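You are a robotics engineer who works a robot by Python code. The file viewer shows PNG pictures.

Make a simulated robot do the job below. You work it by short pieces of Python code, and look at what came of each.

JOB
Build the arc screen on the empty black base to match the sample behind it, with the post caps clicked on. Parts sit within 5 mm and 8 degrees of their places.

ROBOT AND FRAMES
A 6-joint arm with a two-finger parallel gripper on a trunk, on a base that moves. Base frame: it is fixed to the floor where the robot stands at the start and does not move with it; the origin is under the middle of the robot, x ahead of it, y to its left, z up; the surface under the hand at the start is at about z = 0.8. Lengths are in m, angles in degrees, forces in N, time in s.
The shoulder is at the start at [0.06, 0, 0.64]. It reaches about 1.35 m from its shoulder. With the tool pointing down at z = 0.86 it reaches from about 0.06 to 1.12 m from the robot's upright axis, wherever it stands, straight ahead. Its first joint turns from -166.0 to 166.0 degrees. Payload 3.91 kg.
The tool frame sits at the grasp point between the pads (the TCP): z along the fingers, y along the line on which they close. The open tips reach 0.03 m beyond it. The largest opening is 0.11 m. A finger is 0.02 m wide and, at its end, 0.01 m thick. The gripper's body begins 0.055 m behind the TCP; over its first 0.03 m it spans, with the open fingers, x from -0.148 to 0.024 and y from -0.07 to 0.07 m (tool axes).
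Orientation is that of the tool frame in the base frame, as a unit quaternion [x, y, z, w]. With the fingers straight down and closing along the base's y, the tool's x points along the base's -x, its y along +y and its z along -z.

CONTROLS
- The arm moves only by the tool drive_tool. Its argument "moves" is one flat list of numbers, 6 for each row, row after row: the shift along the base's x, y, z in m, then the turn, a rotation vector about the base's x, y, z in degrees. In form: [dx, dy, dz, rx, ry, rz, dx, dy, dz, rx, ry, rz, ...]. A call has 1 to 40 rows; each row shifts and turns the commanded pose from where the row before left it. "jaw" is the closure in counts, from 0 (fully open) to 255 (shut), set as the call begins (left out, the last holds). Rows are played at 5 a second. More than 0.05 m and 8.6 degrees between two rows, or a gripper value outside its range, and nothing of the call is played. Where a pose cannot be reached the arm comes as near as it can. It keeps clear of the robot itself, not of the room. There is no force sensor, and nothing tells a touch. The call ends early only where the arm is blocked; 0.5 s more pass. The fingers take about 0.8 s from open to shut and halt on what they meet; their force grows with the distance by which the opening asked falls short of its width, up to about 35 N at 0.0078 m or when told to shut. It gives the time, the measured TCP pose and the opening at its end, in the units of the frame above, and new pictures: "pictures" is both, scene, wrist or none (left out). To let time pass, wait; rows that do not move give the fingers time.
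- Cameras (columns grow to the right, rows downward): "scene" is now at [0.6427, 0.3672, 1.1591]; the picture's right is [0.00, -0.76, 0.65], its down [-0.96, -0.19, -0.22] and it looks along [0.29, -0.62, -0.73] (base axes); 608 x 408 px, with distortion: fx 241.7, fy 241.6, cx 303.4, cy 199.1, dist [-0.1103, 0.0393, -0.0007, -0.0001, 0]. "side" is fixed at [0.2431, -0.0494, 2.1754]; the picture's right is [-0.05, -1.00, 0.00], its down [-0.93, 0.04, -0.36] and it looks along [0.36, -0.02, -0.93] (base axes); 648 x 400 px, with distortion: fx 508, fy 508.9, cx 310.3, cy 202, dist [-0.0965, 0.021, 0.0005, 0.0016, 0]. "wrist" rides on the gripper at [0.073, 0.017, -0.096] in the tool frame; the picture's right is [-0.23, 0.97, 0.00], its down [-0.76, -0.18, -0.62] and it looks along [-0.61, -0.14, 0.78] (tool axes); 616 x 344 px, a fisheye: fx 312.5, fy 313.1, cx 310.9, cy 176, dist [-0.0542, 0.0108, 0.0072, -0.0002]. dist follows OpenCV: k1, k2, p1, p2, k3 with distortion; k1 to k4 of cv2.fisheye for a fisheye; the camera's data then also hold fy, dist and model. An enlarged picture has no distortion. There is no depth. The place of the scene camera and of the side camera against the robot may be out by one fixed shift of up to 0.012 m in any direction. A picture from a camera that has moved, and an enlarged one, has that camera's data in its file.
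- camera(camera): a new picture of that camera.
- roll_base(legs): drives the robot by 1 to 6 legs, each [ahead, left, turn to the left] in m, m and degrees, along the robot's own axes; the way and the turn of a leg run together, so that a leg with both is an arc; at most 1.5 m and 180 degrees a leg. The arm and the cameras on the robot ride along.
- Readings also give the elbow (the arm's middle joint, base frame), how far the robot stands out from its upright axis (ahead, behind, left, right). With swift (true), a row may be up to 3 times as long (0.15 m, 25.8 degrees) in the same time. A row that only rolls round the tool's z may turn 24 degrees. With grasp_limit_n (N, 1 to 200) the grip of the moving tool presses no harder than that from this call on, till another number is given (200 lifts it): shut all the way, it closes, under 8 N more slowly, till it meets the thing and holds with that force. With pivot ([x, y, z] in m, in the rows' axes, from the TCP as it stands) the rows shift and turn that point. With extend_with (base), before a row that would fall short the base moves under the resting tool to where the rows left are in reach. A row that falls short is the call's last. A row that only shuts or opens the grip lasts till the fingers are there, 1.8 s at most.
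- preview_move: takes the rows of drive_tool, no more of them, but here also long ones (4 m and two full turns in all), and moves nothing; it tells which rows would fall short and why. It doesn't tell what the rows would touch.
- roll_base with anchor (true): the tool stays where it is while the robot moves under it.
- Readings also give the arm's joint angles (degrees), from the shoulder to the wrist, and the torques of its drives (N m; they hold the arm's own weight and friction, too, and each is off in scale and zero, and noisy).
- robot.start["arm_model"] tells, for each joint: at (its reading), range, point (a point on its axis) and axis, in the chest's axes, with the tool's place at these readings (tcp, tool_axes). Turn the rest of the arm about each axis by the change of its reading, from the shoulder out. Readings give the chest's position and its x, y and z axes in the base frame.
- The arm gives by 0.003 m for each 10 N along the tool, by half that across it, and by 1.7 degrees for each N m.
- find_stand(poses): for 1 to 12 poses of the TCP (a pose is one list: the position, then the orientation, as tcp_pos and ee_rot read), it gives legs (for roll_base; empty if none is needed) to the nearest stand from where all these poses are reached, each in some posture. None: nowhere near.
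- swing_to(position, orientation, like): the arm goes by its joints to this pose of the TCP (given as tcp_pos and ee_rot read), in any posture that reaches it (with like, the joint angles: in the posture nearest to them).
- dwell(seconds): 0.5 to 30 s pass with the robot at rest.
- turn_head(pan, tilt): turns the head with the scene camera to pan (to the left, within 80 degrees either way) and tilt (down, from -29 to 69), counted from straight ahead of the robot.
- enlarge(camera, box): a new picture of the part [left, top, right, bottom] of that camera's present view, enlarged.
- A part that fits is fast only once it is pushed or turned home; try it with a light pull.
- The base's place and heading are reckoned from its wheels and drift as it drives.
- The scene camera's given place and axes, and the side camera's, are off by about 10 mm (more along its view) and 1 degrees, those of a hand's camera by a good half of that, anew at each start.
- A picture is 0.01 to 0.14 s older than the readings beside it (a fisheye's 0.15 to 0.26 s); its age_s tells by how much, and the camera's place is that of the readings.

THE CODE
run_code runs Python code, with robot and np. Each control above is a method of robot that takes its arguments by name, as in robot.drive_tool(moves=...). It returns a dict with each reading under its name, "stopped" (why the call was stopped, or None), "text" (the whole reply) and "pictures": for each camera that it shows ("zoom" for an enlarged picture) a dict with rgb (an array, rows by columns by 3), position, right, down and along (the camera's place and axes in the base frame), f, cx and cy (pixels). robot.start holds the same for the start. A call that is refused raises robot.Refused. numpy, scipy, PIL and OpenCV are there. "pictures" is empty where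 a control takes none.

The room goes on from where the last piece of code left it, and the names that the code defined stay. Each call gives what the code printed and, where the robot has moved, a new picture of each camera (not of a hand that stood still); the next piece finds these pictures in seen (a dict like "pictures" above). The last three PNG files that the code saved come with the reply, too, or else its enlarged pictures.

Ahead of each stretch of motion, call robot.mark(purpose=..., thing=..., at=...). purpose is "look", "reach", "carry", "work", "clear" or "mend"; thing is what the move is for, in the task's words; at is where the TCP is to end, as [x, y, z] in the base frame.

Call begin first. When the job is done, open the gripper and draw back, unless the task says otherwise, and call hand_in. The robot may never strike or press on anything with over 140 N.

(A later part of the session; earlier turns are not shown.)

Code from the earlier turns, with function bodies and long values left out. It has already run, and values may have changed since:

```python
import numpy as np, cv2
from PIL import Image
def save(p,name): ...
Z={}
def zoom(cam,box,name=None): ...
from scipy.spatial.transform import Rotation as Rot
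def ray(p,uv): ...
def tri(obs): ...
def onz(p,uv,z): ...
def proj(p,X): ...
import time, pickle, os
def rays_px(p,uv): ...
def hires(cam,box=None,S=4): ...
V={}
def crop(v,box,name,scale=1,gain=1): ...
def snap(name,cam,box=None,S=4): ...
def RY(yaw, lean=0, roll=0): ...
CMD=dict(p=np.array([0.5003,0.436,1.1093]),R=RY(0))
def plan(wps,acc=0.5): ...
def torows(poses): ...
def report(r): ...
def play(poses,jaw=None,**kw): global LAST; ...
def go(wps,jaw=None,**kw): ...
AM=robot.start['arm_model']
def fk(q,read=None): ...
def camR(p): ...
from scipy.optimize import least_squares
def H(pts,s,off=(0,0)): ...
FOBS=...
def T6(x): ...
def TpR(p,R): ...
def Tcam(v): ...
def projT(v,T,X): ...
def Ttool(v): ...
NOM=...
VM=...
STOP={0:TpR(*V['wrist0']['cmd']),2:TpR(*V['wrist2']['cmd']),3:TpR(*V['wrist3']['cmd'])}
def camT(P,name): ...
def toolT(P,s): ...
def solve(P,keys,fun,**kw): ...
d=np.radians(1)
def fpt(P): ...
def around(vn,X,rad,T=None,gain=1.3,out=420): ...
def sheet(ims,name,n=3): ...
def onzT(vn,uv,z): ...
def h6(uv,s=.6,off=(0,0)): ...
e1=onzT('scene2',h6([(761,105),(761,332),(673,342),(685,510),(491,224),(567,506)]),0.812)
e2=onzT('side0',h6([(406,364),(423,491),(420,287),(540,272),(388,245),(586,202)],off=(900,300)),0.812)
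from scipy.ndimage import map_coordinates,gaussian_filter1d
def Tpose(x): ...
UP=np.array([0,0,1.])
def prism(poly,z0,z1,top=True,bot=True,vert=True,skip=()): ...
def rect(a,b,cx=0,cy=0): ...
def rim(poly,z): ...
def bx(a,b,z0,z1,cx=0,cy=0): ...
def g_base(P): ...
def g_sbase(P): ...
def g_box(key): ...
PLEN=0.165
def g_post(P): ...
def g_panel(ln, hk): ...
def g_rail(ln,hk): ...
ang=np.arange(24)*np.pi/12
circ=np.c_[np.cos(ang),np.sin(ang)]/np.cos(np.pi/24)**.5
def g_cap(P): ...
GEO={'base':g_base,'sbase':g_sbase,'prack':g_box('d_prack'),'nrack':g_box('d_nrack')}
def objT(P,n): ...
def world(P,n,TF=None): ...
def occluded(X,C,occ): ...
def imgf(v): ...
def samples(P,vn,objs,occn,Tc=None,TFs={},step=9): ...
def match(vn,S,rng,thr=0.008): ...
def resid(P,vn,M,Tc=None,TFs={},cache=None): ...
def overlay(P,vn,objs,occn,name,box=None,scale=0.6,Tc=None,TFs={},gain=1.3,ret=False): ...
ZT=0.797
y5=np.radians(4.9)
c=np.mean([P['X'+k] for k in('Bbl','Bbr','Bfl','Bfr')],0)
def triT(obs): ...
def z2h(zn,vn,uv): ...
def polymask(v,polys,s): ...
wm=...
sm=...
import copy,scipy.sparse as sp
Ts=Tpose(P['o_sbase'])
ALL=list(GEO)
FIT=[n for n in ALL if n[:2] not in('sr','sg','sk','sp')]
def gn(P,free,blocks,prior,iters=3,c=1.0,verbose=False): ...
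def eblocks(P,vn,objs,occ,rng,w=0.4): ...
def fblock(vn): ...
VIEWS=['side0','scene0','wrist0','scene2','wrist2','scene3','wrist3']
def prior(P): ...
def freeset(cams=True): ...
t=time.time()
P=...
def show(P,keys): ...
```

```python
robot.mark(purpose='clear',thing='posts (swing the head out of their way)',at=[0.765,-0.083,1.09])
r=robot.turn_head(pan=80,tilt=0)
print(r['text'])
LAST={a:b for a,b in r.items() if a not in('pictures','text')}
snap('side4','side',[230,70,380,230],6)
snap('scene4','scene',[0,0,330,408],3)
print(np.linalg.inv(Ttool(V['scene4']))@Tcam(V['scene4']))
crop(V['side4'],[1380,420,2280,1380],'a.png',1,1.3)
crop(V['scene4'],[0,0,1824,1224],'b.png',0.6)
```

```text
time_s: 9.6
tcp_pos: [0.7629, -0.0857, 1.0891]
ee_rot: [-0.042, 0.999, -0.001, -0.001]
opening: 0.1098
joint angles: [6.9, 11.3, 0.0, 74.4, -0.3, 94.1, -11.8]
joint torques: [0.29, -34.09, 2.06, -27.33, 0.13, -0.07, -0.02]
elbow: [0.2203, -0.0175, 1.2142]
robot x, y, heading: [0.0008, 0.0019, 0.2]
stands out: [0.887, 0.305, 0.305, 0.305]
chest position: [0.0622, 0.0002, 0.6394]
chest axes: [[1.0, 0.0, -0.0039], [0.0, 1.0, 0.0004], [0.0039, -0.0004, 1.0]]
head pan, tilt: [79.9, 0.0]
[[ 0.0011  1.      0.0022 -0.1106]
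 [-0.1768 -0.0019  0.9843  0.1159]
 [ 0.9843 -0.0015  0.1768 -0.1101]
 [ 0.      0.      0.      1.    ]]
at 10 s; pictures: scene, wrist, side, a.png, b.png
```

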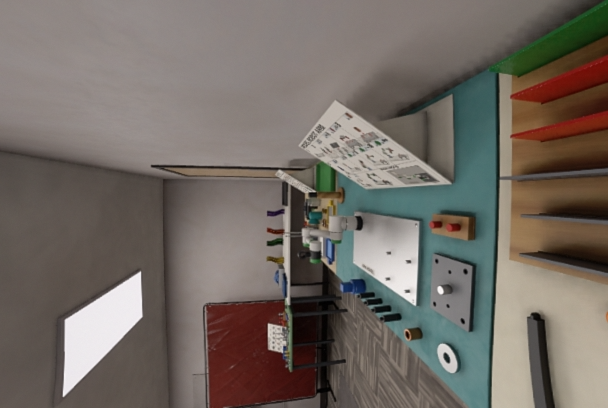

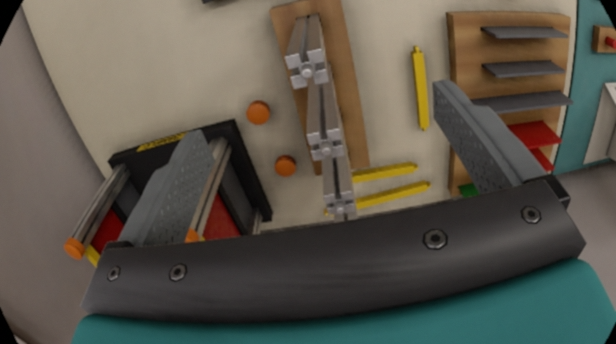

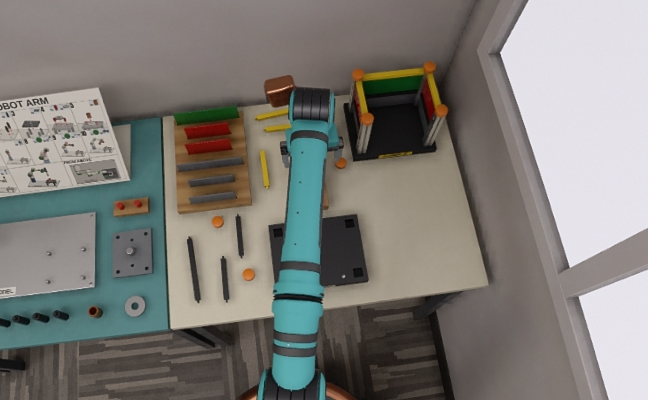

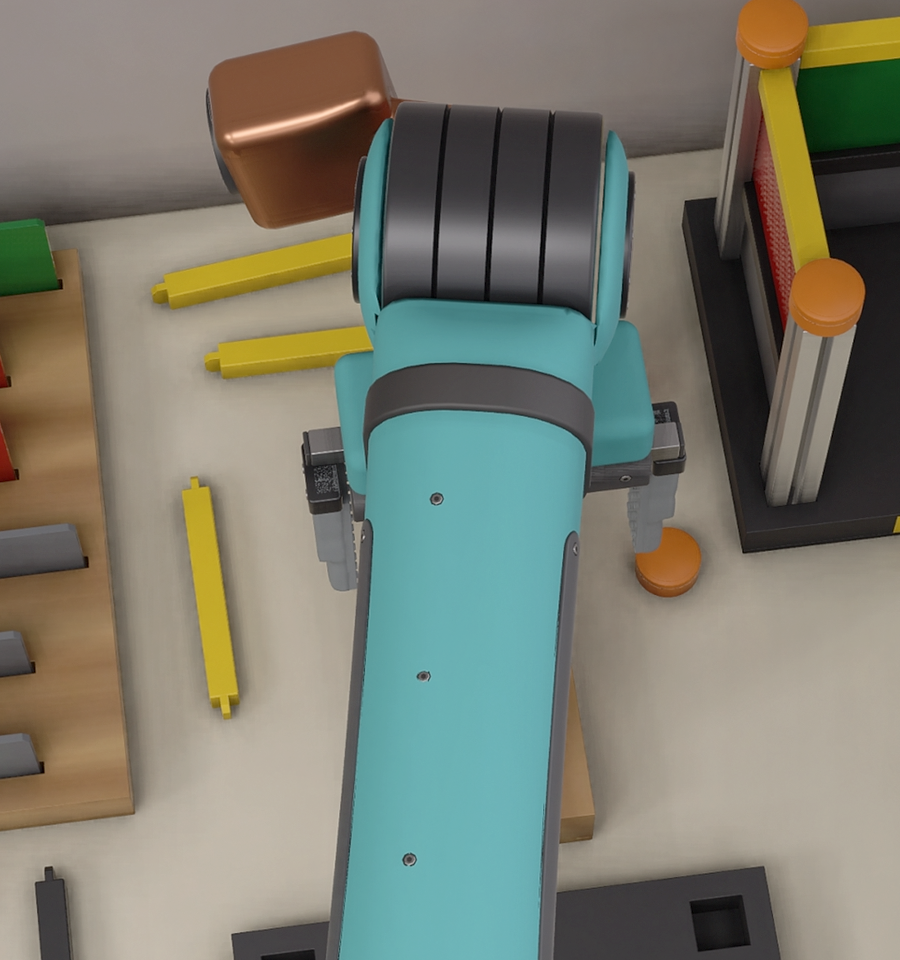

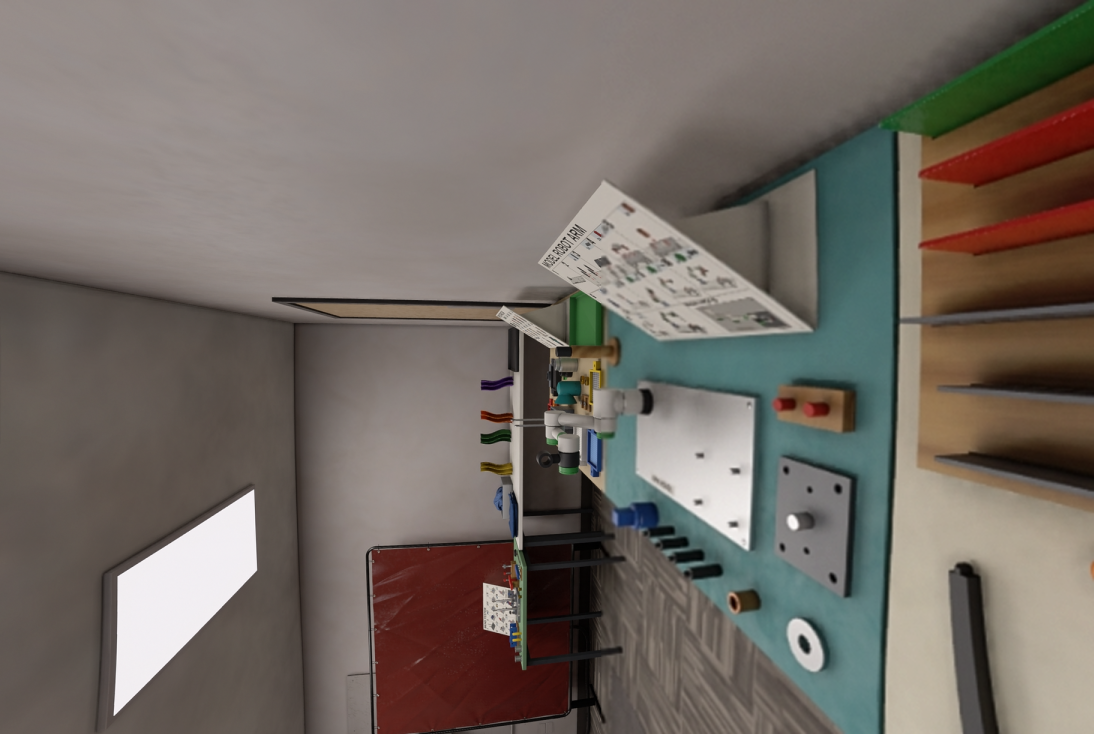

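```python
prior0=prior
def prior(P): return np.r_[prior0(P),(P['d_base'][3:5]-[.07,.1])/1e-6]
for rng,cc in((4,1.5),(3,.8),(3,.7)):
    B=sum([eblocks(P,vn,FIT,ALL,rng) for vn in VIEWS],[])+[fblock(v) for v in FOBS]
    P=gn(P,freeset(),B,prior,iters=1,c=cc)
print(np.median(np.abs(gn.res)));show(P,[k for k in freeset() if k[0]!='o']+['o_base','o_post1'])
for m in NOM: print(m,(NOM[m]@T6(P['m_'+m]))[:3,3])
def headT(pan,tilt):
    T=np.eye(4);T[:3,:3]=np.array([[0,0,-1],[0,1,0],[1,0,0.]])@Rot.from_euler('ZY',[pan,tilt],degrees=True).as_matrix();T[:3,3]=[-.086,0,-.131];return T
for pt in((-40.5,-16.8),(-4,29.9),(79.9,0)): print(headT(*pt)@[.117,0,.0245,1])
Tw=NOM['wrist']@T6(P['m_wrist'])
HB={'head':np.array([.040,-.042,.0,.098,.042,.036]),'wcam':np.array([-.015,-.015,-.03,.015,.015,0]),
    'rail':np.array([-.024,-.052,-.068,.024,.052,-.055]),'body':np.array([-.03,-.054,-.115,.03,.054,-.068]),'blk':np.array([-.052,-.018,-.125,-.03,.018,-.095]),
    'fL':np.array([-.01,.055,-.04,.01,.068,.03]),'fR':np.array([-.01,-.068,-.04,.01,-.055,.03])}
def wire(im,v,Tc,T,b,box,s,col):
    C=np.array([[b[i*3],b[1+j*3],b[2+k*3]] for i in(0,1) for j in(0,1) for k in(0,1)])@T[:3,:3].T+T[:3,3]
    for a in range(8):
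        for bit in(1,2,4):
            if not a&bit:
                u=(projT(v,Tc,np.linspace(C[a],C[a|bit],12))-box[:2])*s
                cv2.polylines(im,[(u*16).astype(np.int32)],False,col,1,cv2.LINE_AA,4)
def handov(vn,stop,pt,box,s=1.3):
    v=V[vn];im=cv2.resize(v['rgb'][box[1]:box[3],box[0]:box[2]],None,fx=s,fy=s,interpolation=cv2.INTER_CUBIC);im=(255*(im/255.)**(1/1.3)).astype(np.uint8)
    Tt=toolT(P,stop);Tc=camT(P,'side0')
    for k,b in HB.items():
        wire(im,v,Tc,Tt@(headT(*pt) if k=='head' else Tw if k=='wcam' else np.eye(4)),b,np.array(box),s,(255,255,0) if k in('head','body') else (255,0,255))
    return im
def handshow():
    Image.fromarray(np.hstack([handov('side0',0,(-40.5,-16.8),[130,1130,700,1920]),handov('side1',0,(-4,29.9),[130,1130,700,1920])])).save('a.png')
    Image.fromarray(np.hstack([handov('side4',3,(79.9,0),[1560,420,2100,1050]),handov('side2',2,(-4,29.9),[960,800,1500,1430])])).save('b.png')
    v=V['wrist3'];im=cv2.resize(v['rgb'],None,fx=.6,fy=.6,interpolation=cv2.INTER_AREA)
    for k in('rail','body','fL','fR'): wire(im,v,Tw,np.eye(4),HB[k],np.zeros(4),.6,(255,255,0) if k=='body' else (255,0,255))
    Image.fromarray(im).save('c.png')
handshow()
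```

```text
0.295066648687839
zt [798.91]
d_base [ 94.69 124.77  22.99  70.   100.    12.3 ]
d_post [11.82  2.54  5.  ]
d_cap [15.98 12.63]
d_pan [ 2.03 63.94 93.92]
d_rail [ 6.77 55.98 85.89]
d_railh [13.16 12.89]
d_ten [1.96 8.  ]
d_nrack [142.16 104.68  24.42]
d_prack [119.66  39.83  34.05]
m_wrist [-2.99  5.41  5.08] [ 0.26 -0.13 -0.36]
m_sceneA [-12.28   8.7  -14.97] [-0.41  0.28 -0.93]
m_sceneB [ -7.55   3.45 -12.82] [-0.55  0.5  -0.72]
m_side [ 2.96  9.12 15.82] [-0.34  0.17  0.1 ]
e_0 [-0.14  0.66 -0.78] [-0.03 -0.03  0.06]
e_2 [-0.59  0.21  1.66] [ 0.01  0.02 -0.04]
e_3 [ 0.74 -0.87 -0.84] [-0.01  0.03 -0.03]
fing [ 9.14 29.97 54.99]
o_base [605.25 -91.74 821.9 ] [4.98 0.   0.  ]
o_post1 [761.83 -88.15 992.76] [ 5.06  0.03 -0.13]
wrist [ 0.0665  0.0124 -0.0954]
sceneA [-0.1298 -0.0518 -0.0511]
sceneB [-0.0522  0.001  -0.0288]
side [ 0.2402 -0.0522  2.1573]
[-0.1433 -0.0681 -0.0512  1.    ]
[-0.0489 -0.0079 -0.0176  1.    ]
[-0.1105  0.1152 -0.1105  1.    ]
at 10 s; pictures: a.png, b.png, c.png
```

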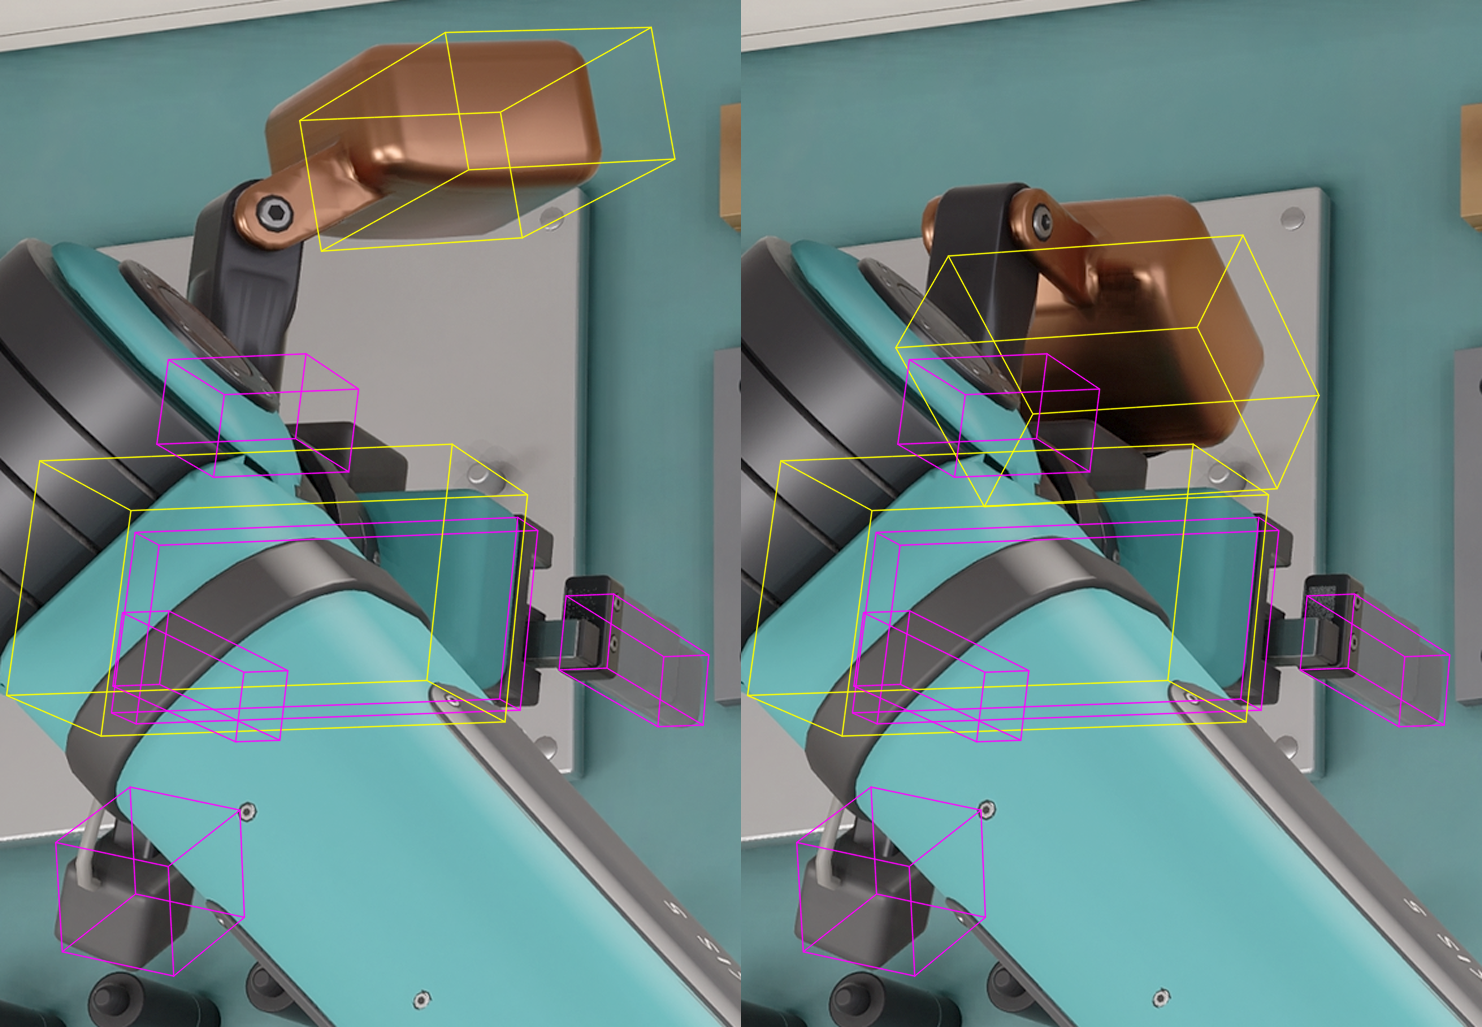

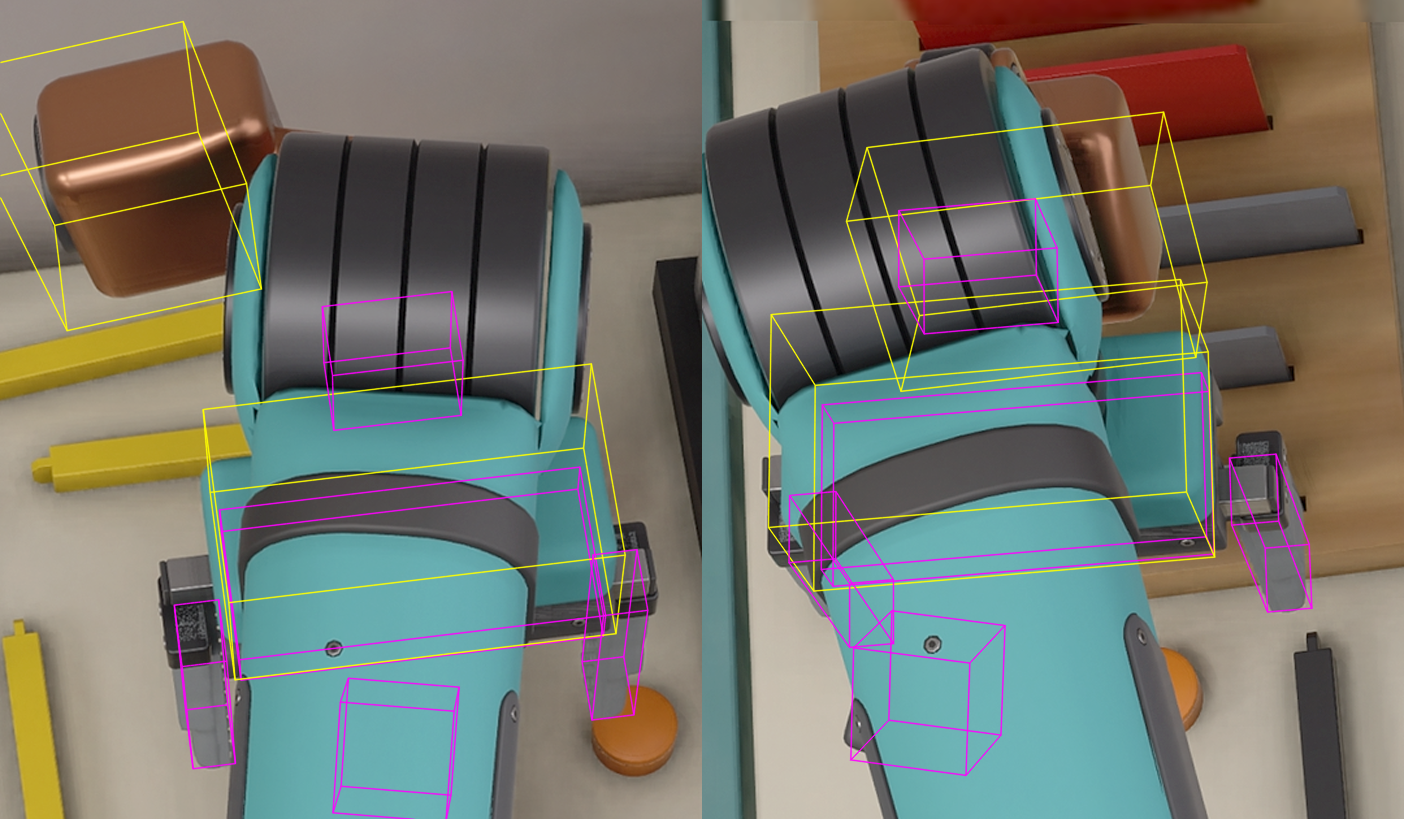

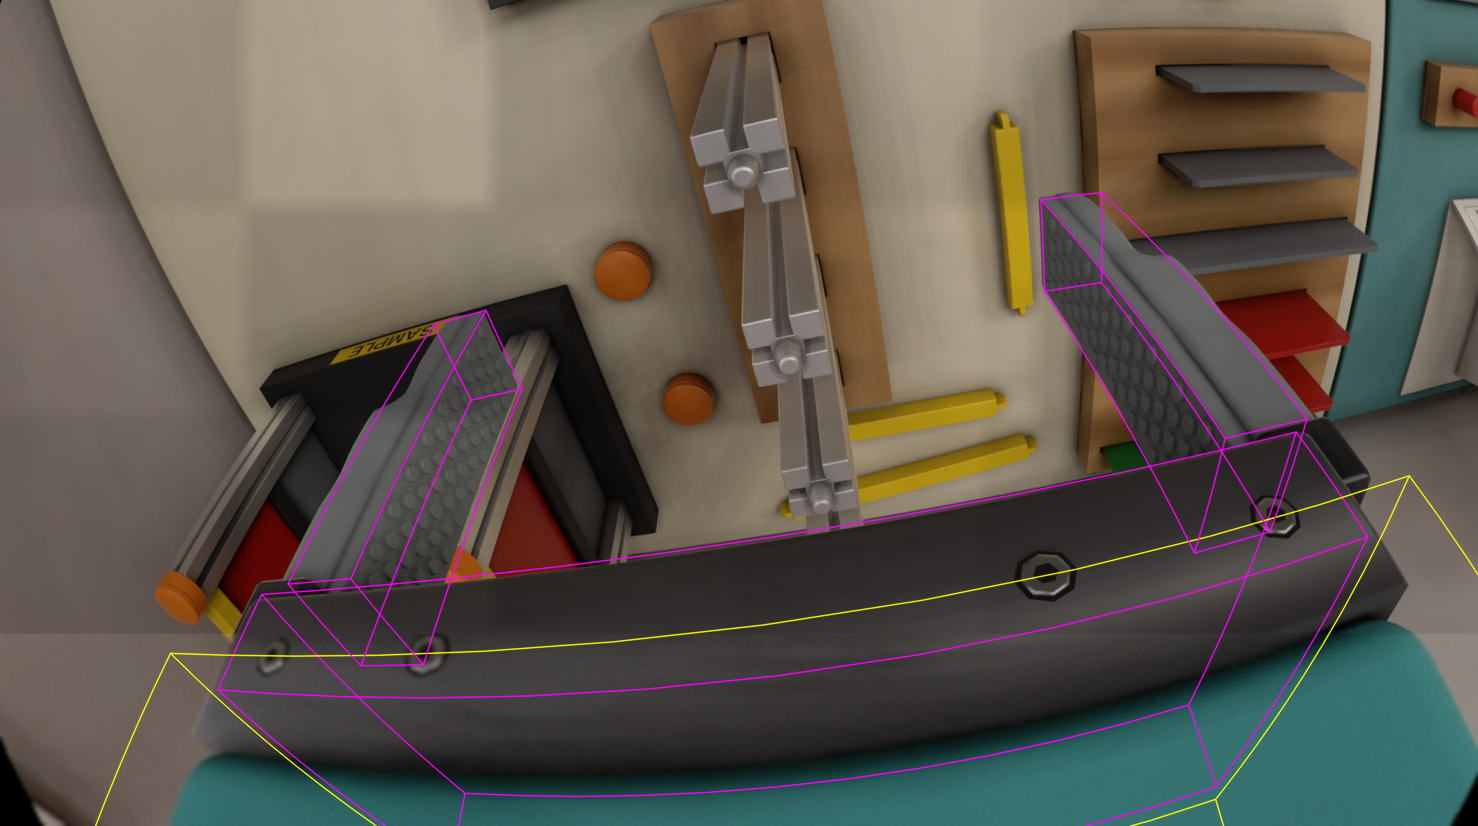

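```python
HB['head']=np.array([.020,-.045,-.002,.090,.045,.040]);HB['wcam']=np.array([-.013,-.013,-.028,.013,.013,0]);HB['rail']=np.array([-.024,-.055,-.075,.024,.055,-.055])
HB['body']=np.array([-.026,-.056,-.115,.026,.056,-.075]);HB['blk']=np.array([-.045,-.022,-.118,-.026,.022,-.085]);HB['brk']=np.array([-.105,-.022,-.17,-.02,.022,-.116]);HB['wbrk']=np.array([.026,-.005,-.14,.085,.03,-.108])
HB['flange']=np.array([-.042,-.042,-.2,.042,.042,-.115])
def fkall(q,read):
    T=np.eye(4);pts=[];C=np.array(read['chest axes']).T;c0=np.array(read['chest position'])
    for i in range(7):
        pts.append(c0+C@(T[:3,:3]@AM['point'][i]+T[:3,3]))
        ax=np.array(AM['axis'][i])
        if np.linalg.norm(ax)<.5: continue
        ax=ax/np.linalg.norm(ax);pt=np.array(AM['point'][i]);Rm=Rot.from_rotvec(ax*np.radians(q[i]-AM['at'][i])).as_matrix()
        M=np.eye(4);M[:3,:3]=Rm;M[:3,3]=pt-Rm@pt;T=T@M
    return np.array(pts)
def ik(p,R,read,q0=None):
    q0=np.array(read['joint angles'] if q0 is None else q0,float)
    def f(q):
        a,M=fk(q,read);return np.r_[(a-p)*10,(Rot.from_matrix(M)*R.inv()).as_rotvec(),(q-q0)*1e-6]
    return least_squares(f,q0).x
def segd(X,a,b):
    t=np.clip((X-a)@(b-a)/((b-a)@(b-a)),0,1);return np.linalg.norm(X-a-t[:,None]*(b-a),axis=1)
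def armclear(q,read,X):
    s=fkall(q,read);fa=s[5]+(s[4]-s[5])*.55/np.linalg.norm(s[4]-s[5])
    return min(segd(X,s[1],s[3]).min()-.06,segd(X,s[3],fa).min()-.065,segd(X,fa,s[4]).min()-.05,segd(X,s[4],s[5]).min()-.045)
Tb=objT(P,'base')
SOCK={n:(Tb@[i*.07,j*.1,0,1])[:3] for n,(i,j) in dict(BL=(1,1),BR=(1,-1),FL=(-1,1),FR=(-1,-1)).items()};print(SOCK)
Xb=np.array([(Tb@[x,y,.183,1])[:3] for x,y in [(x,s*y) for s in(1,-1) for y in(.088,.112) for x in np.linspace(-.085,.085,12)]+[(.08,y) for y in np.linspace(-.1,.1,12)]])
Xt=np.array([[.4231+.0857*(.3082-y),y,.8] for y in np.linspace(-.5,.6,50)])
for sh in([0,0],[.1,0],[.08,.15],[.1,.1],[.1,-.1]):
    rd=dict(LAST);rd['chest position']=np.array(LAST['chest position'])+[*sh,0];out=[]
    for n,z,yw in(('gr',.895,95),('r2',.895,95),('y3',.831,101),('y2',.831,95),('y1',.831,6),('cap4',.831,5),('cap3',.831,5),('k2',.831,5)):
        q=ik(np.r_[P['o_'+n][:2],z],RY(yw),rd);out.append('%s %d/%d'%(n,armclear(q,rd,Xb)*1000,armclear(q,rd,Xt)*1000))
    print(sh,out)
print('wall',onzT('side0',h6([(50,241),(720,161)],off=(900,300)),.799))
```

```text
{'BL': array([0.6663, 0.014 , 0.8219]), 'BR': array([ 0.6837, -0.1853,  0.8219]), 'FL': array([0.5268, 0.0018, 0.8219]), 'FR': array([ 0.5442, -0.1974,  0.8219])}
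[0, 0] ['gr 24/78', 'r2 66/129', 'y3 -36/77', 'y2 33/124', 'y1 45/209', 'cap4 42/144', 'cap3 41/202', 'k2 99/215']
[0.1, 0] ['gr 38/83', 'r2 77/112', 'y3 7/78', 'y2 55/106', 'y1 56/163', 'cap4 72/118', 'cap3 54/157', 'k2 95/215']
[0.08, 0.15] ['gr 124/90', 'r2 151/118', 'y3 31/67', 'y2 69/98', 'y1 62/162', 'cap4 53/103', 'cap3 50/143', 'k2 104/215']
[0.1, 0.1] ['gr 94/85', 'r2 123/112', 'y3 17/69', 'y2 60/97', 'y1 61/156', 'cap4 58/104', 'cap3 54/141', 'k2 104/215']
[0.1, -0.1] ['gr -1/75', 'r2 50/106', 'y3 28/81', 'y2 69/110', 'y1 56/166', 'cap4 73/128', 'cap3 52/168', 'k2 84/215']
wall [[ 1.0645  0.361   0.799 ]
 [ 1.1149 -0.2203  0.799 ]]
at 10 s; pictures: none, as the robot has not moved
```

```python
def g_grip(P):
    o=P['open'][0]/2
    return np.zeros((0,4,3)),[np.array([-.0115,o-.0002,-.045,.0115,o+.019,.0315]),np.array([-.0115,-o-.019,-.045,.0115,-o+.0002,.0315]),np.array([-.026,-.058,-.08,.026,.058,-.053]),np.array([-.016,o-.002,-.06,.016,o+.022,-.038]),np.array([-.016,-o-.022,-.06,.016,-o+.002,-.038]),np.array([-.03,-.06,-.12,.03,.06,-.075])]
GEO['grip']=g_grip;P['open']=np.array([.11])
def pose6(T):
    e=Rot.from_matrix(T[:3,:3]).as_euler('ZXY');return np.r_[T[:3,3],e]
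HELD=[None];NS=[10];ERR=[np.r_[P['e_3']]]
STATIC=lambda: [n for n in FIT if n!=HELD[0]]
def wsnap(box=(0,0,616,250),S=4):
    NS[0]+=1;n='w%d'%NS[0];snap(n,'wrist',list(box),S);VM[n]=('wrist',NS[0]);STOP[NS[0]]=TpR(CMD['p'],CMD['R']);P['e_%d'%NS[0]]=ERR[0].copy()
    V[n]['held']=HELD[0];V[n]['open']=LAST['opening']
    if len(V)>26:
        for k in [k for k in V if k[0]=='w' and k[1].isdigit()][:-12]: V[k].pop('_f',None)
    return n
def heldT(P,s): return toolT(P,s)@P['H0']@T6(P['h'])
def tfs(P,vn):
    s=VM[vn][1];t={'grip':toolT(P,s)}
    if V[vn].get('held'): t[V[vn]['held']]=heldT(P,s)
    return t
def locate(vn,free={},rngs=(14,8,5,3,3),hsd=None,objs=None,extra=None,quiet=False):
    global P
    s=VM[vn][1];ek='e_%s'%s;held=V[vn].get('held');P['open']=np.array([V[vn]['open']])
    objs=[n for n in (objs or FIT) if n!=held];occ=ALL+['grip'];e0=P[ek].copy();P0=copy.deepcopy(P)
    hs=np.array([.002,.001,.002,1*d,2*d,1*d]) if hsd is None else np.array(hsd)
    def pr(P):
        r=[(P[ek]-e0)/np.array([.003]*3+[.4*d]*3)]
        if held: r.append((P['h']-P0['h'])/hs)
        for k in free: r.append((P[k]-P0[k])/(np.array([.002]*3+[1.5*d]*3) if k[0]=='o' else .003))
        if extra: r.append(extra(P))
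        return np.concatenate(r)
    for it,rng in enumerate(rngs):
        M=match(vn,samples(P,vn,objs+([held] if held else []),occ,TFs=tfs(P,vn)),rng)
        B=[((lambda P,c,n=n,q=q:resid(P,vn,{n:q},TFs=tfs(P,vn) if n==held else {})),{ek,'d','h' if n==held else 'o_'+n},.5,vn,n) for n,q in M.items()]
        F={ek:range(6)}
        if held: F['h']=range(6)
        if it>=1: F.update(free)
        P=gn(P,F,B,pr,iters=1,c=max(.8,rng/4))
    ERR[0]=P[ek].copy()
    if not quiet:
        print(vn,'n',len(gn.res),'med %.2f'%np.median(np.abs(gn.res)),{b[4]:'%d/%.1f'%(len(M[b[4]]['I']),np.median(np.abs(b[0](P,{})))) for b in B})
        print('  tool err mm',(P[ek][:3]*1000).round(2),'deg',np.degrees(P[ek][3:]).round(2),'sd',np.array([gn.sd[ek,i]*(1000 if i<3 else 1/d) for i in range(6)]).round(2))
        if held:
            Th=P['H0']@T6(P['h']);print('  held in tool',(Th[:3,3]*1000).round(2),'d',(P['h'][:3]*1000).round(2),np.degrees(P['h'][3:]).round(2),'sd',np.array([gn.sd['h',i]*(1000 if i<3 else 1/d) for i in range(6)]).round(2))
            w=pose6(heldT(P,s));print('  held in world',(w[:3]*1000).round(2),np.degrees(w[3:]).round(2))
        show(P,free)
    return toolT(P,s)
def wov(vn,name='a.png',box=(0,0,2464,1000),scale=.6,gain=1.3,ret=False):
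    return overlay(P,vn,FIT,ALL+['grip'],name,list(box),scale,TFs=tfs(P,vn),gain=gain,ret=ret)
def cmdfor(T,e=None):
    """command that puts the true tool at T, given the last seen error"""
    e=ERR[0] if e is None else e
    return dict(p=T[:3,3]-e[:3],R=Rot.from_rotvec(e[3:]).inv()*Rot.from_matrix(T[:3,:3]))
vn=wsnap();locate(vn);print(P['e_3'][:3]*1000,np.degrees(P['e_3'][3:]))
```

```text
w11 n 1379 med 0.35 {'sbase': '114/0.3', 'prack': '92/0.3', 'nrack': '119/0.2', 'post1': '168/0.5', 'post2': '178/0.9', 'scap2': '17/1.1', 'post3': '126/0.7', 'cap3': '22/0.8', 'post4': '40/0.6', 'cap4': '24/0.2', 'g1': '68/0.3', 'g2': '77/0.2', 'g3': '52/0.2', 'r1': '31/0.1', 'y1': '107/0.3', 'y2': '88/0.2', 'y3': '53/0.3', 'sy2': '3/0.3'}
  tool err mm [ 0.52  0.45 -0.62] deg [-0.05  0.03 -0.06] sd [0.07 0.05 0.1  0.01 0.02 0.01]
[ 0.7377 -0.871  -0.8414] [-0.0099  0.0251 -0.0347]
at 10 s; pictures: 250_zoom.png, 251_zoom.png, 252_zoom.png
```

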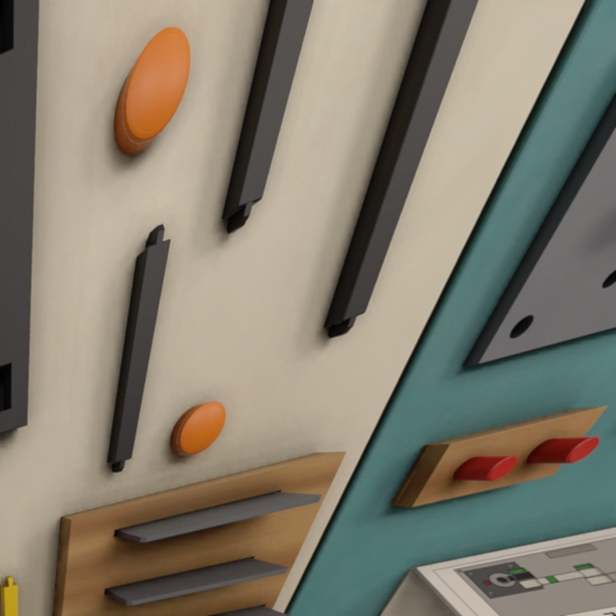

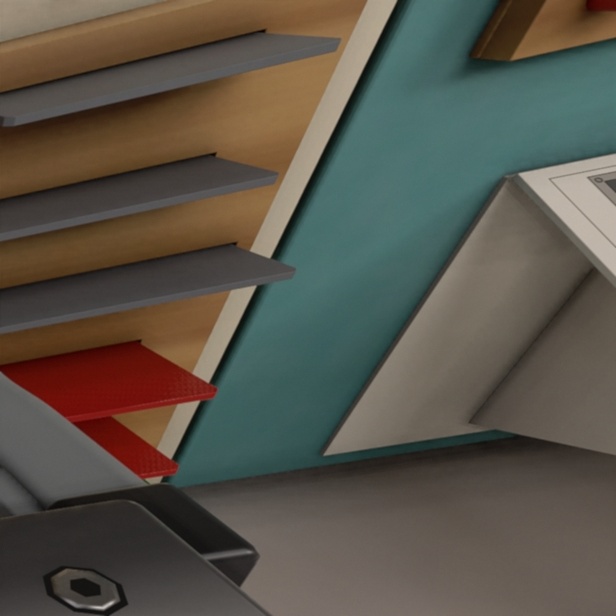

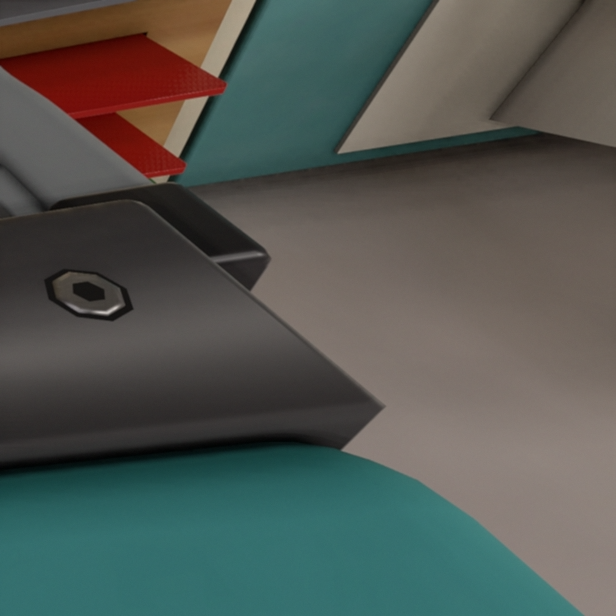

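```python
def J(o): return int(round(255*(1-o/0.11)))
def toolpose(p,yaw,lean=0): return TpR(np.array(p,float),RY(yaw,lean))
o=P['o_post1'];G=toolpose([o[0],o[1],o[2]-.02],np.degrees(o[3]))
robot.mark(purpose='reach',thing='first post',at=list(G[:3,3]))
c=cmdfor(G)
r=go([dict(p=c['p']+[0,0,.055],R=c['R'],b=.015,v=.15),dict(c,v=.1)],jaw=J(.05))
vn=wsnap();T=locate(vn,free={'o_post1':[0,1,3]});print((np.linalg.inv(T)@objT(P,'post1'))[:3,3]*1000);wov(vn)
```

```text
t 11.3 tcp [0.7593, -0.0897, 0.9727] err mm [-2.  -1.1 -0.7] deg [-0.15 -0.2  -0.19] open 0.0502 stopped None 
   q [7.3, 10.3, 0.0, 88.0, -0.2, 81.2, -12.1] tq [0.18, -32.85, 2.61, -27.86, 0.25, -0.24, -0.08]
    ["joints allow a turn about the tool's z of: [180.0, -160.0]"]
w12 n 882 med 0.46 {'base': '14/0.7', 'sbase': '62/0.7', 'prack': '93/0.3', 'nrack': '93/0.2', 'post1': '218/1.3', 'cap1': '11/0.7', 'post2': '39/0.9', 'post3': '19/1.9', 'cap4': '6/0.1', 'g1': '61/0.7', 'g2': '76/0.3', 'g3': '69/0.3', 'r1': '36/0.3', 'k1': '13/0.9', 'y1': '72/0.2'}
  tool err mm [ 0.51  1.92 -1.18] deg [-0.02 -0.32 -0.18] sd [0.14 0.08 0.11 0.02 0.05 0.02]
o_post1 [761.09 -87.45 992.76] [ 4.9   0.03 -0.13]
[  0.6602  -0.7056 -20.5601]
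at 11 s; pictures: scene, wrist, side, a.png
```

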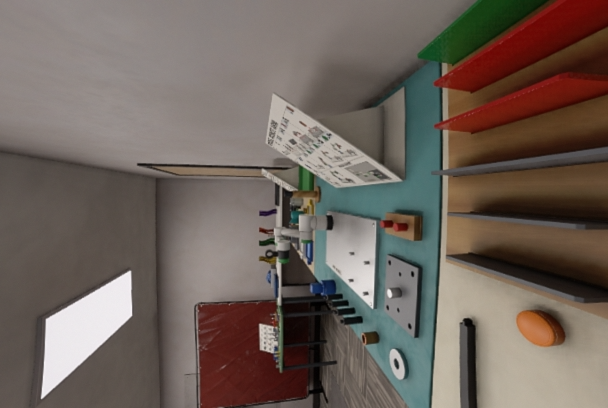

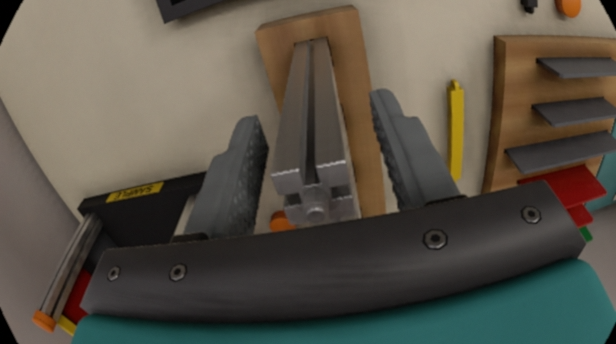

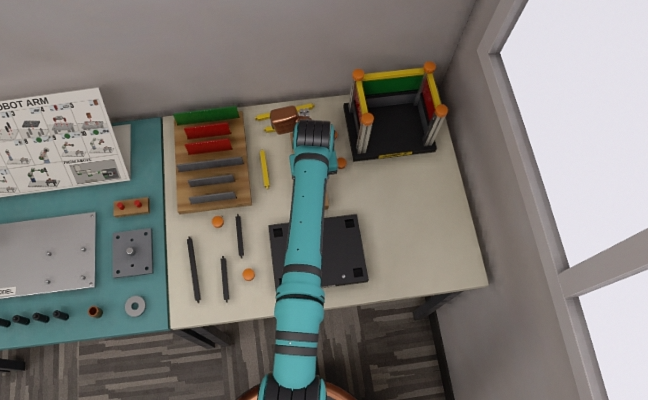

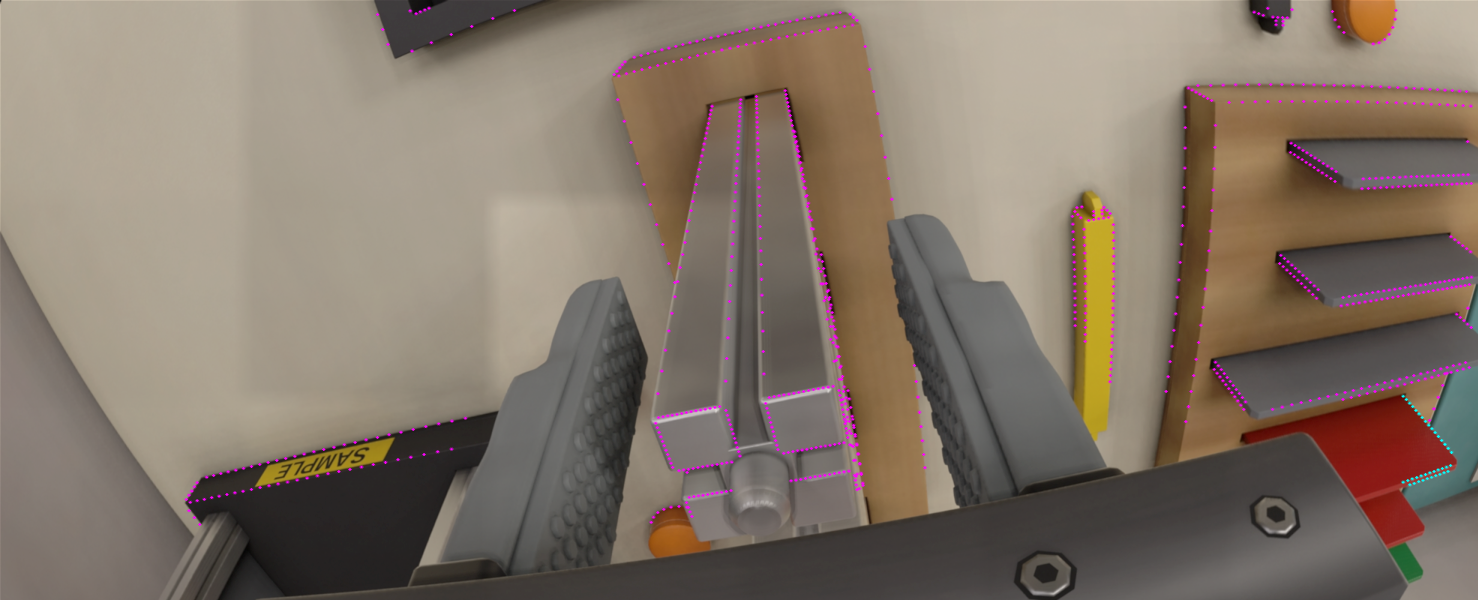

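```python
for c_ in('wrist','scene','side'): P['i_'+c_]=np.zeros(4)
_projT=projT
def projT(v,T,X,PP=None):
    u=_projT(v,T,X);k=(PP or P).get('i_'+v['cam'])
    c=np.array([v['cx'],v['cy']]);w=(u-c)/v['f']
    return c+v['f']*(w*(1+k[0]+k[3]*(w*w).sum(1,keepdims=True))+k[1:3])
def resid(P,vn,M,Tc=None,TFs={},cache=None):
    Tc=camT(P,vn) if Tc is None else Tc;X=[]
    if not M: return np.zeros(0)
    for n,s in M.items():
        if cache is not None and n in cache: W=cache[n]
        else:
            W=world(P,n,TFs.get(n))[0]
            if cache is not None: cache[n]=W
        X.append(W[s['I'],0]+s['t'][:,None]*(W[s['I'],1]-W[s['I'],0]))
    u=projT(V[vn],Tc,np.concatenate(X),P)
    return ((u-np.concatenate([s['u'] for s in M.values()]))*np.concatenate([s['n'] for s in M.values()])).sum(1)
def eblocks(P,vn,objs,occ,rng,w=0.4):
    m,s=VM[vn];TF={}
    if 'open' in V[vn]: P['open']=np.array([V[vn]['open']]);TF={'grip':toolT(P,s)};occ=occ+['grip']
    M=match(vn,samples(P,vn,objs,occ,TFs=TF),rng)
    return [((lambda P,c,vn=vn,n=n,q=q:resid(P,vn,{n:q},cache=c)),{'m_'+m,'e_%s'%s,'o_'+n,'d','i_'+V[vn]['cam']},w*(.4 if 'post' in n and vn=='w12' else 1),vn,n) for n,q in M.items()]
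def fblock(vn):
    o=FOBS[vn];m=VM[vn][0]
    return (lambda P,c:(projT(V[vn],NOM[m]@T6(P['m_'+m]),[[a*P['fing'][0],b*P['fing'][2],P['fing'][1]] for a,b in o],P)-np.array(list(o.values()))).ravel()/2,{'m_'+m,'fing','i_'+V[vn]['cam']},1.,vn,'fing')
Pold=copy.deepcopy(P)
VIEWS2=VIEWS+['w11','w12']
for rng,cc in((5,1.5),(4,1),(3,.8),(3,.7)):
    B=sum([eblocks(P,vn,FIT,ALL,rng) for vn in VIEWS2],[])+[fblock(v) for v in FOBS]
    F=freeset();F.update({'i_'+c_:range(4) for c_ in('wrist','scene','side')})
    P=gn(P,F,B,lambda P:np.r_[prior(P),P['i_wrist']/.01,P['i_scene']/.01,P['i_side']/.01],iters=1,c=cc)
    print(np.median(np.abs(gn.res)))
show(P,F)
for vn in VIEWS2: print(vn,np.median(np.abs(np.concatenate([b[0](P,{}) for b in B if b[3]==vn]))).round(2),end='; ')
wov('w12','a.png',(900,0,1700,1000),1.3)
```

```text
0.33553638696690585
0.3247039752336529
0.30798591886678406
0.2960352293438808
zt [799.41]
d_base [ 94.77 124.75  22.99  70.   100.    12.29]
d_post [11.83  2.54  5.  ]
d_cap [15.94 12.73]
d_pan [ 2.04 63.92 93.91]
d_rail [ 6.77 56.06 85.9 ]
d_railh [13.17 12.87]
d_ten [1.94 8.  ]
d_nrack [141.8  104.7   24.43]
d_prack [119.67  39.82  34.11]
o_base [604.66 -92.4  822.4 ] [4.9 0.  0. ]
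o_sbase [ 985.69 -330.18  822.41] [4.9 0.  0. ]
o_prack [850.83 -81.03 833.53] [4.87 0.   0.  ]
o_nrack [890.6  202.41 823.8 ] [4.86 0.   0.  ]
o_post1 [761.17 -88.84 993.25] [5.12 0.16 0.01]
o_cap1 [710.18 182.87 812.15] [0. 0. 0.]
o_scap1 [ 907.74 -236.69 1005.55] [0. 0. 0.]
o_post2 [820.87 -83.85 993.22] [5.11 0.32 0.05]
o_cap2 [555.19  96.86 812.14] [0. 0. 0.]
o_scap2 [ 924.57 -435.34 1005.54] [0. 0. 0.]
o_post3 [880.23 -78.39 993.24] [4.17 0.21 0.08]
o_cap3 [ 874.88 -176.29  812.14] [0. 0. 0.]
o_scap3 [1046.8  -224.82 1005.55] [0. 0. 0.]
o_post4 [940.1  -73.32 993.25] [4.42 0.2  0.2 ]
o_cap4 [ 969.36 -155.75  812.14] [0. 0. 0.]
o_scap4 [1063.72 -423.36 1005.55] [0. 0. 0.]
o_g1 [768.92 192.15 863.46] [ 4.9  0.  -0.4]
o_g2 [820.69 196.47 863.47] [ 4.93  0.   -0.28]
o_g3 [872.5  200.84 863.47] [ 4.85  0.   -0.16]
o_r1 [923.93 205.12 883.6 ] [ 4.89  0.   -0.85]
o_r2 [975.73 209.53 883.61] [ 4.94  0.   -1.05]
o_gr [1027.51  214.07  883.6 ] [ 4.84  0.   -0.5 ]
o_k1 [666.09 120.88 812.58] [-85.33   0.     0.  ]
o_k2 [546.58 161.38 812.59] [-85.03   0.     0.  ]
o_k3 [577.27 247.41 812.62] [-80.73   0.     0.  ]
o_y1 [867.56  47.76 812.29] [-83.77   0.     0.  ]
o_y2 [1002.07  -14.97  812.28] [4.87 0.   0.  ]
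o_y3 [1055.81  -16.97  812.28] [11.6  0.   0. ]
o_sy1 [ 976.56 -230.56  990.41] [94.81  0.    0.  ]
o_sy2 [ 993.52 -429.22  990.4 ] [94.84  0.    0.  ]
o_sy3 [1054.88 -323.49  990.41] [4.91 0.   0.  ]
m_wrist [-2.89  5.34  4.49] [ 0.16 -0.4  -0.28]
m_sceneA [-11.84   8.77 -14.56] [-0.48  0.28 -0.82]
m_sceneB [ -7.55   3.41 -12.69] [-0.56  0.44 -0.63]
m_side [ 0.83 11.24 11.19] [-0.35  0.01  0.17]
e_0 [ 0.04  0.39 -0.57] [ 0.01 -0.01  0.11]
e_2 [-0.65 -0.03  1.94] [0.01 0.06 0.  ]
e_3 [ 0.16 -1.4  -0.56] [-0.    0.04 -0.01]
e_11 [-0.   -0.06 -0.36] [-0.04  0.05 -0.02]
e_12 [ 0.47  1.11 -0.42] [-0.01 -0.13 -0.11]
fing [ 9.23 30.   54.98]
i_wrist [ 0.92 -2.53  0.85 -0.88]
i_scene [-0.91 -1.64 -0.25 -0.24]
i_side [ 2.93 -4.87  1.5   1.73]
side0 0.22; scene0 0.19; wrist0 0.31; scene2 0.62; wrist2 0.3; scene3 0.42; wrist3 0.39; w11 0.3; w12 0.41;
at 11 s; pictures: a.png
```

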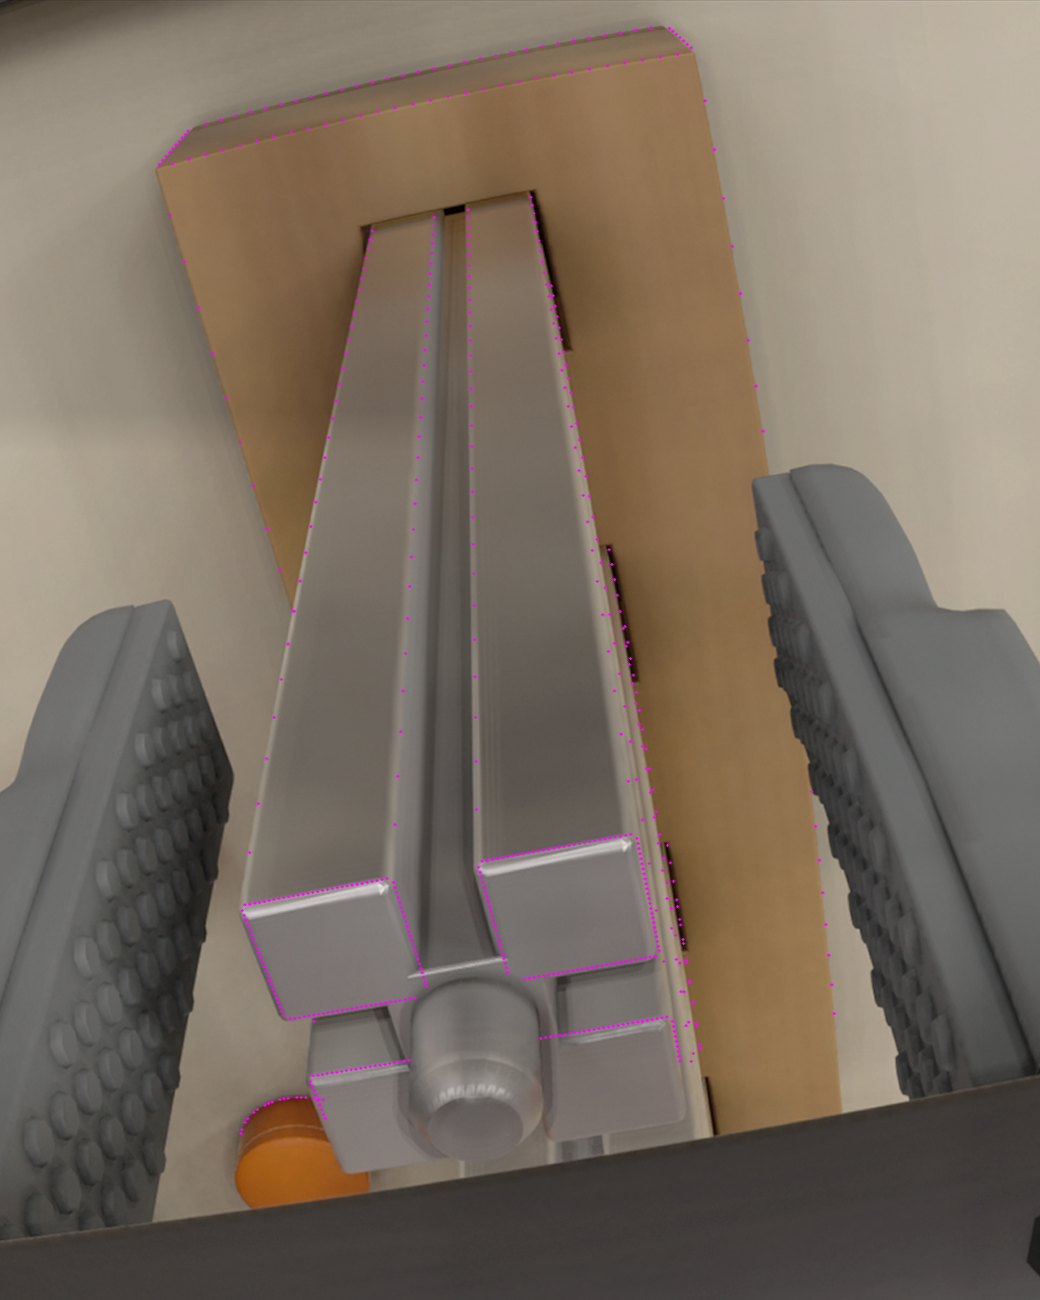

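```python
ERR[0]=P['e_12'].copy()
def hold(n=1): return [(CMD['p'].copy(),CMD['R'])]*n
def sock(n): return objT(P,'base')@TpR([.07*(1 if n[0]=='B' else -1),.1*(1 if n[1]=='L' else -1),0],Rot.identity())
def take(n,Tt,Hn=None):
    HELD[0]=n;Hh=np.linalg.inv(Tt)@objT(P,n) if Hn is None else Hn
    P['H0']=Hh;P['h']=np.zeros(6)
Tt=toolT(P,12)
robot.mark(purpose='reach',thing='first post',at=list(CMD['p']))
r=play(hold(),jaw=255)
Hn=np.linalg.inv(Tt)@objT(P,'post1');Hn[1,3]=0;Hn[:3,:3]=np.diag([-1.,1,-1]);take('post1',Tt,Hn)
S_=sock('FL');tgt=S_@TpR([0,0,.171+.036],Rot.identity())@np.linalg.inv(P['H0'])
c=cmdfor(tgt,np.r_[0,0,0,ERR[0][3:]]);print(c['p'])
robot.mark(purpose='carry',thing='first post',at=list(S_[:3,3]+[0,0,.151]))
up=CMD['p']+[0,0,.06]
r=go([dict(p=CMD['p']+[0,0,.033],v=.07),dict(p=up,b=.02,v=.15),dict(p=np.r_[c['p'][:2],up[2]-.005],R=c['R'],b=.02),dict(c,v=.1)])
vn=wsnap()
crop(V[vn],[700,0,1900,1000],'a.png',1,1.3)
```

```text
t 13.2 tcp [0.7609, -0.0908, 0.9731] err mm [-0.4 -2.2 -0.3] deg [-0.04 -0.08 -0.19] open 0.0237 stopped None 
   q [7.3, 10.5, 0.0, 87.8, -0.1, 81.4, -12.3] tq [0.67, -33.79, 2.33, -28.73, 0.1, -0.11, 0.01]
[0.527  0.0013 1.0091]
t 15.8 tcp [0.5259, -0.0004, 1.0117] err mm [-1.1 -1.7  2.6] deg [0.21 0.11 0.14] open 0.0237 stopped None 
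   q [0.1, -12.7, 0.0, 108.6, 0.1, 84.3, -5.2] tq [1.05, -11.6, 2.02, -28.64, 0.26, -0.1, -0.13]
at 16 s; pictures: scene, wrist, side, a.png
```

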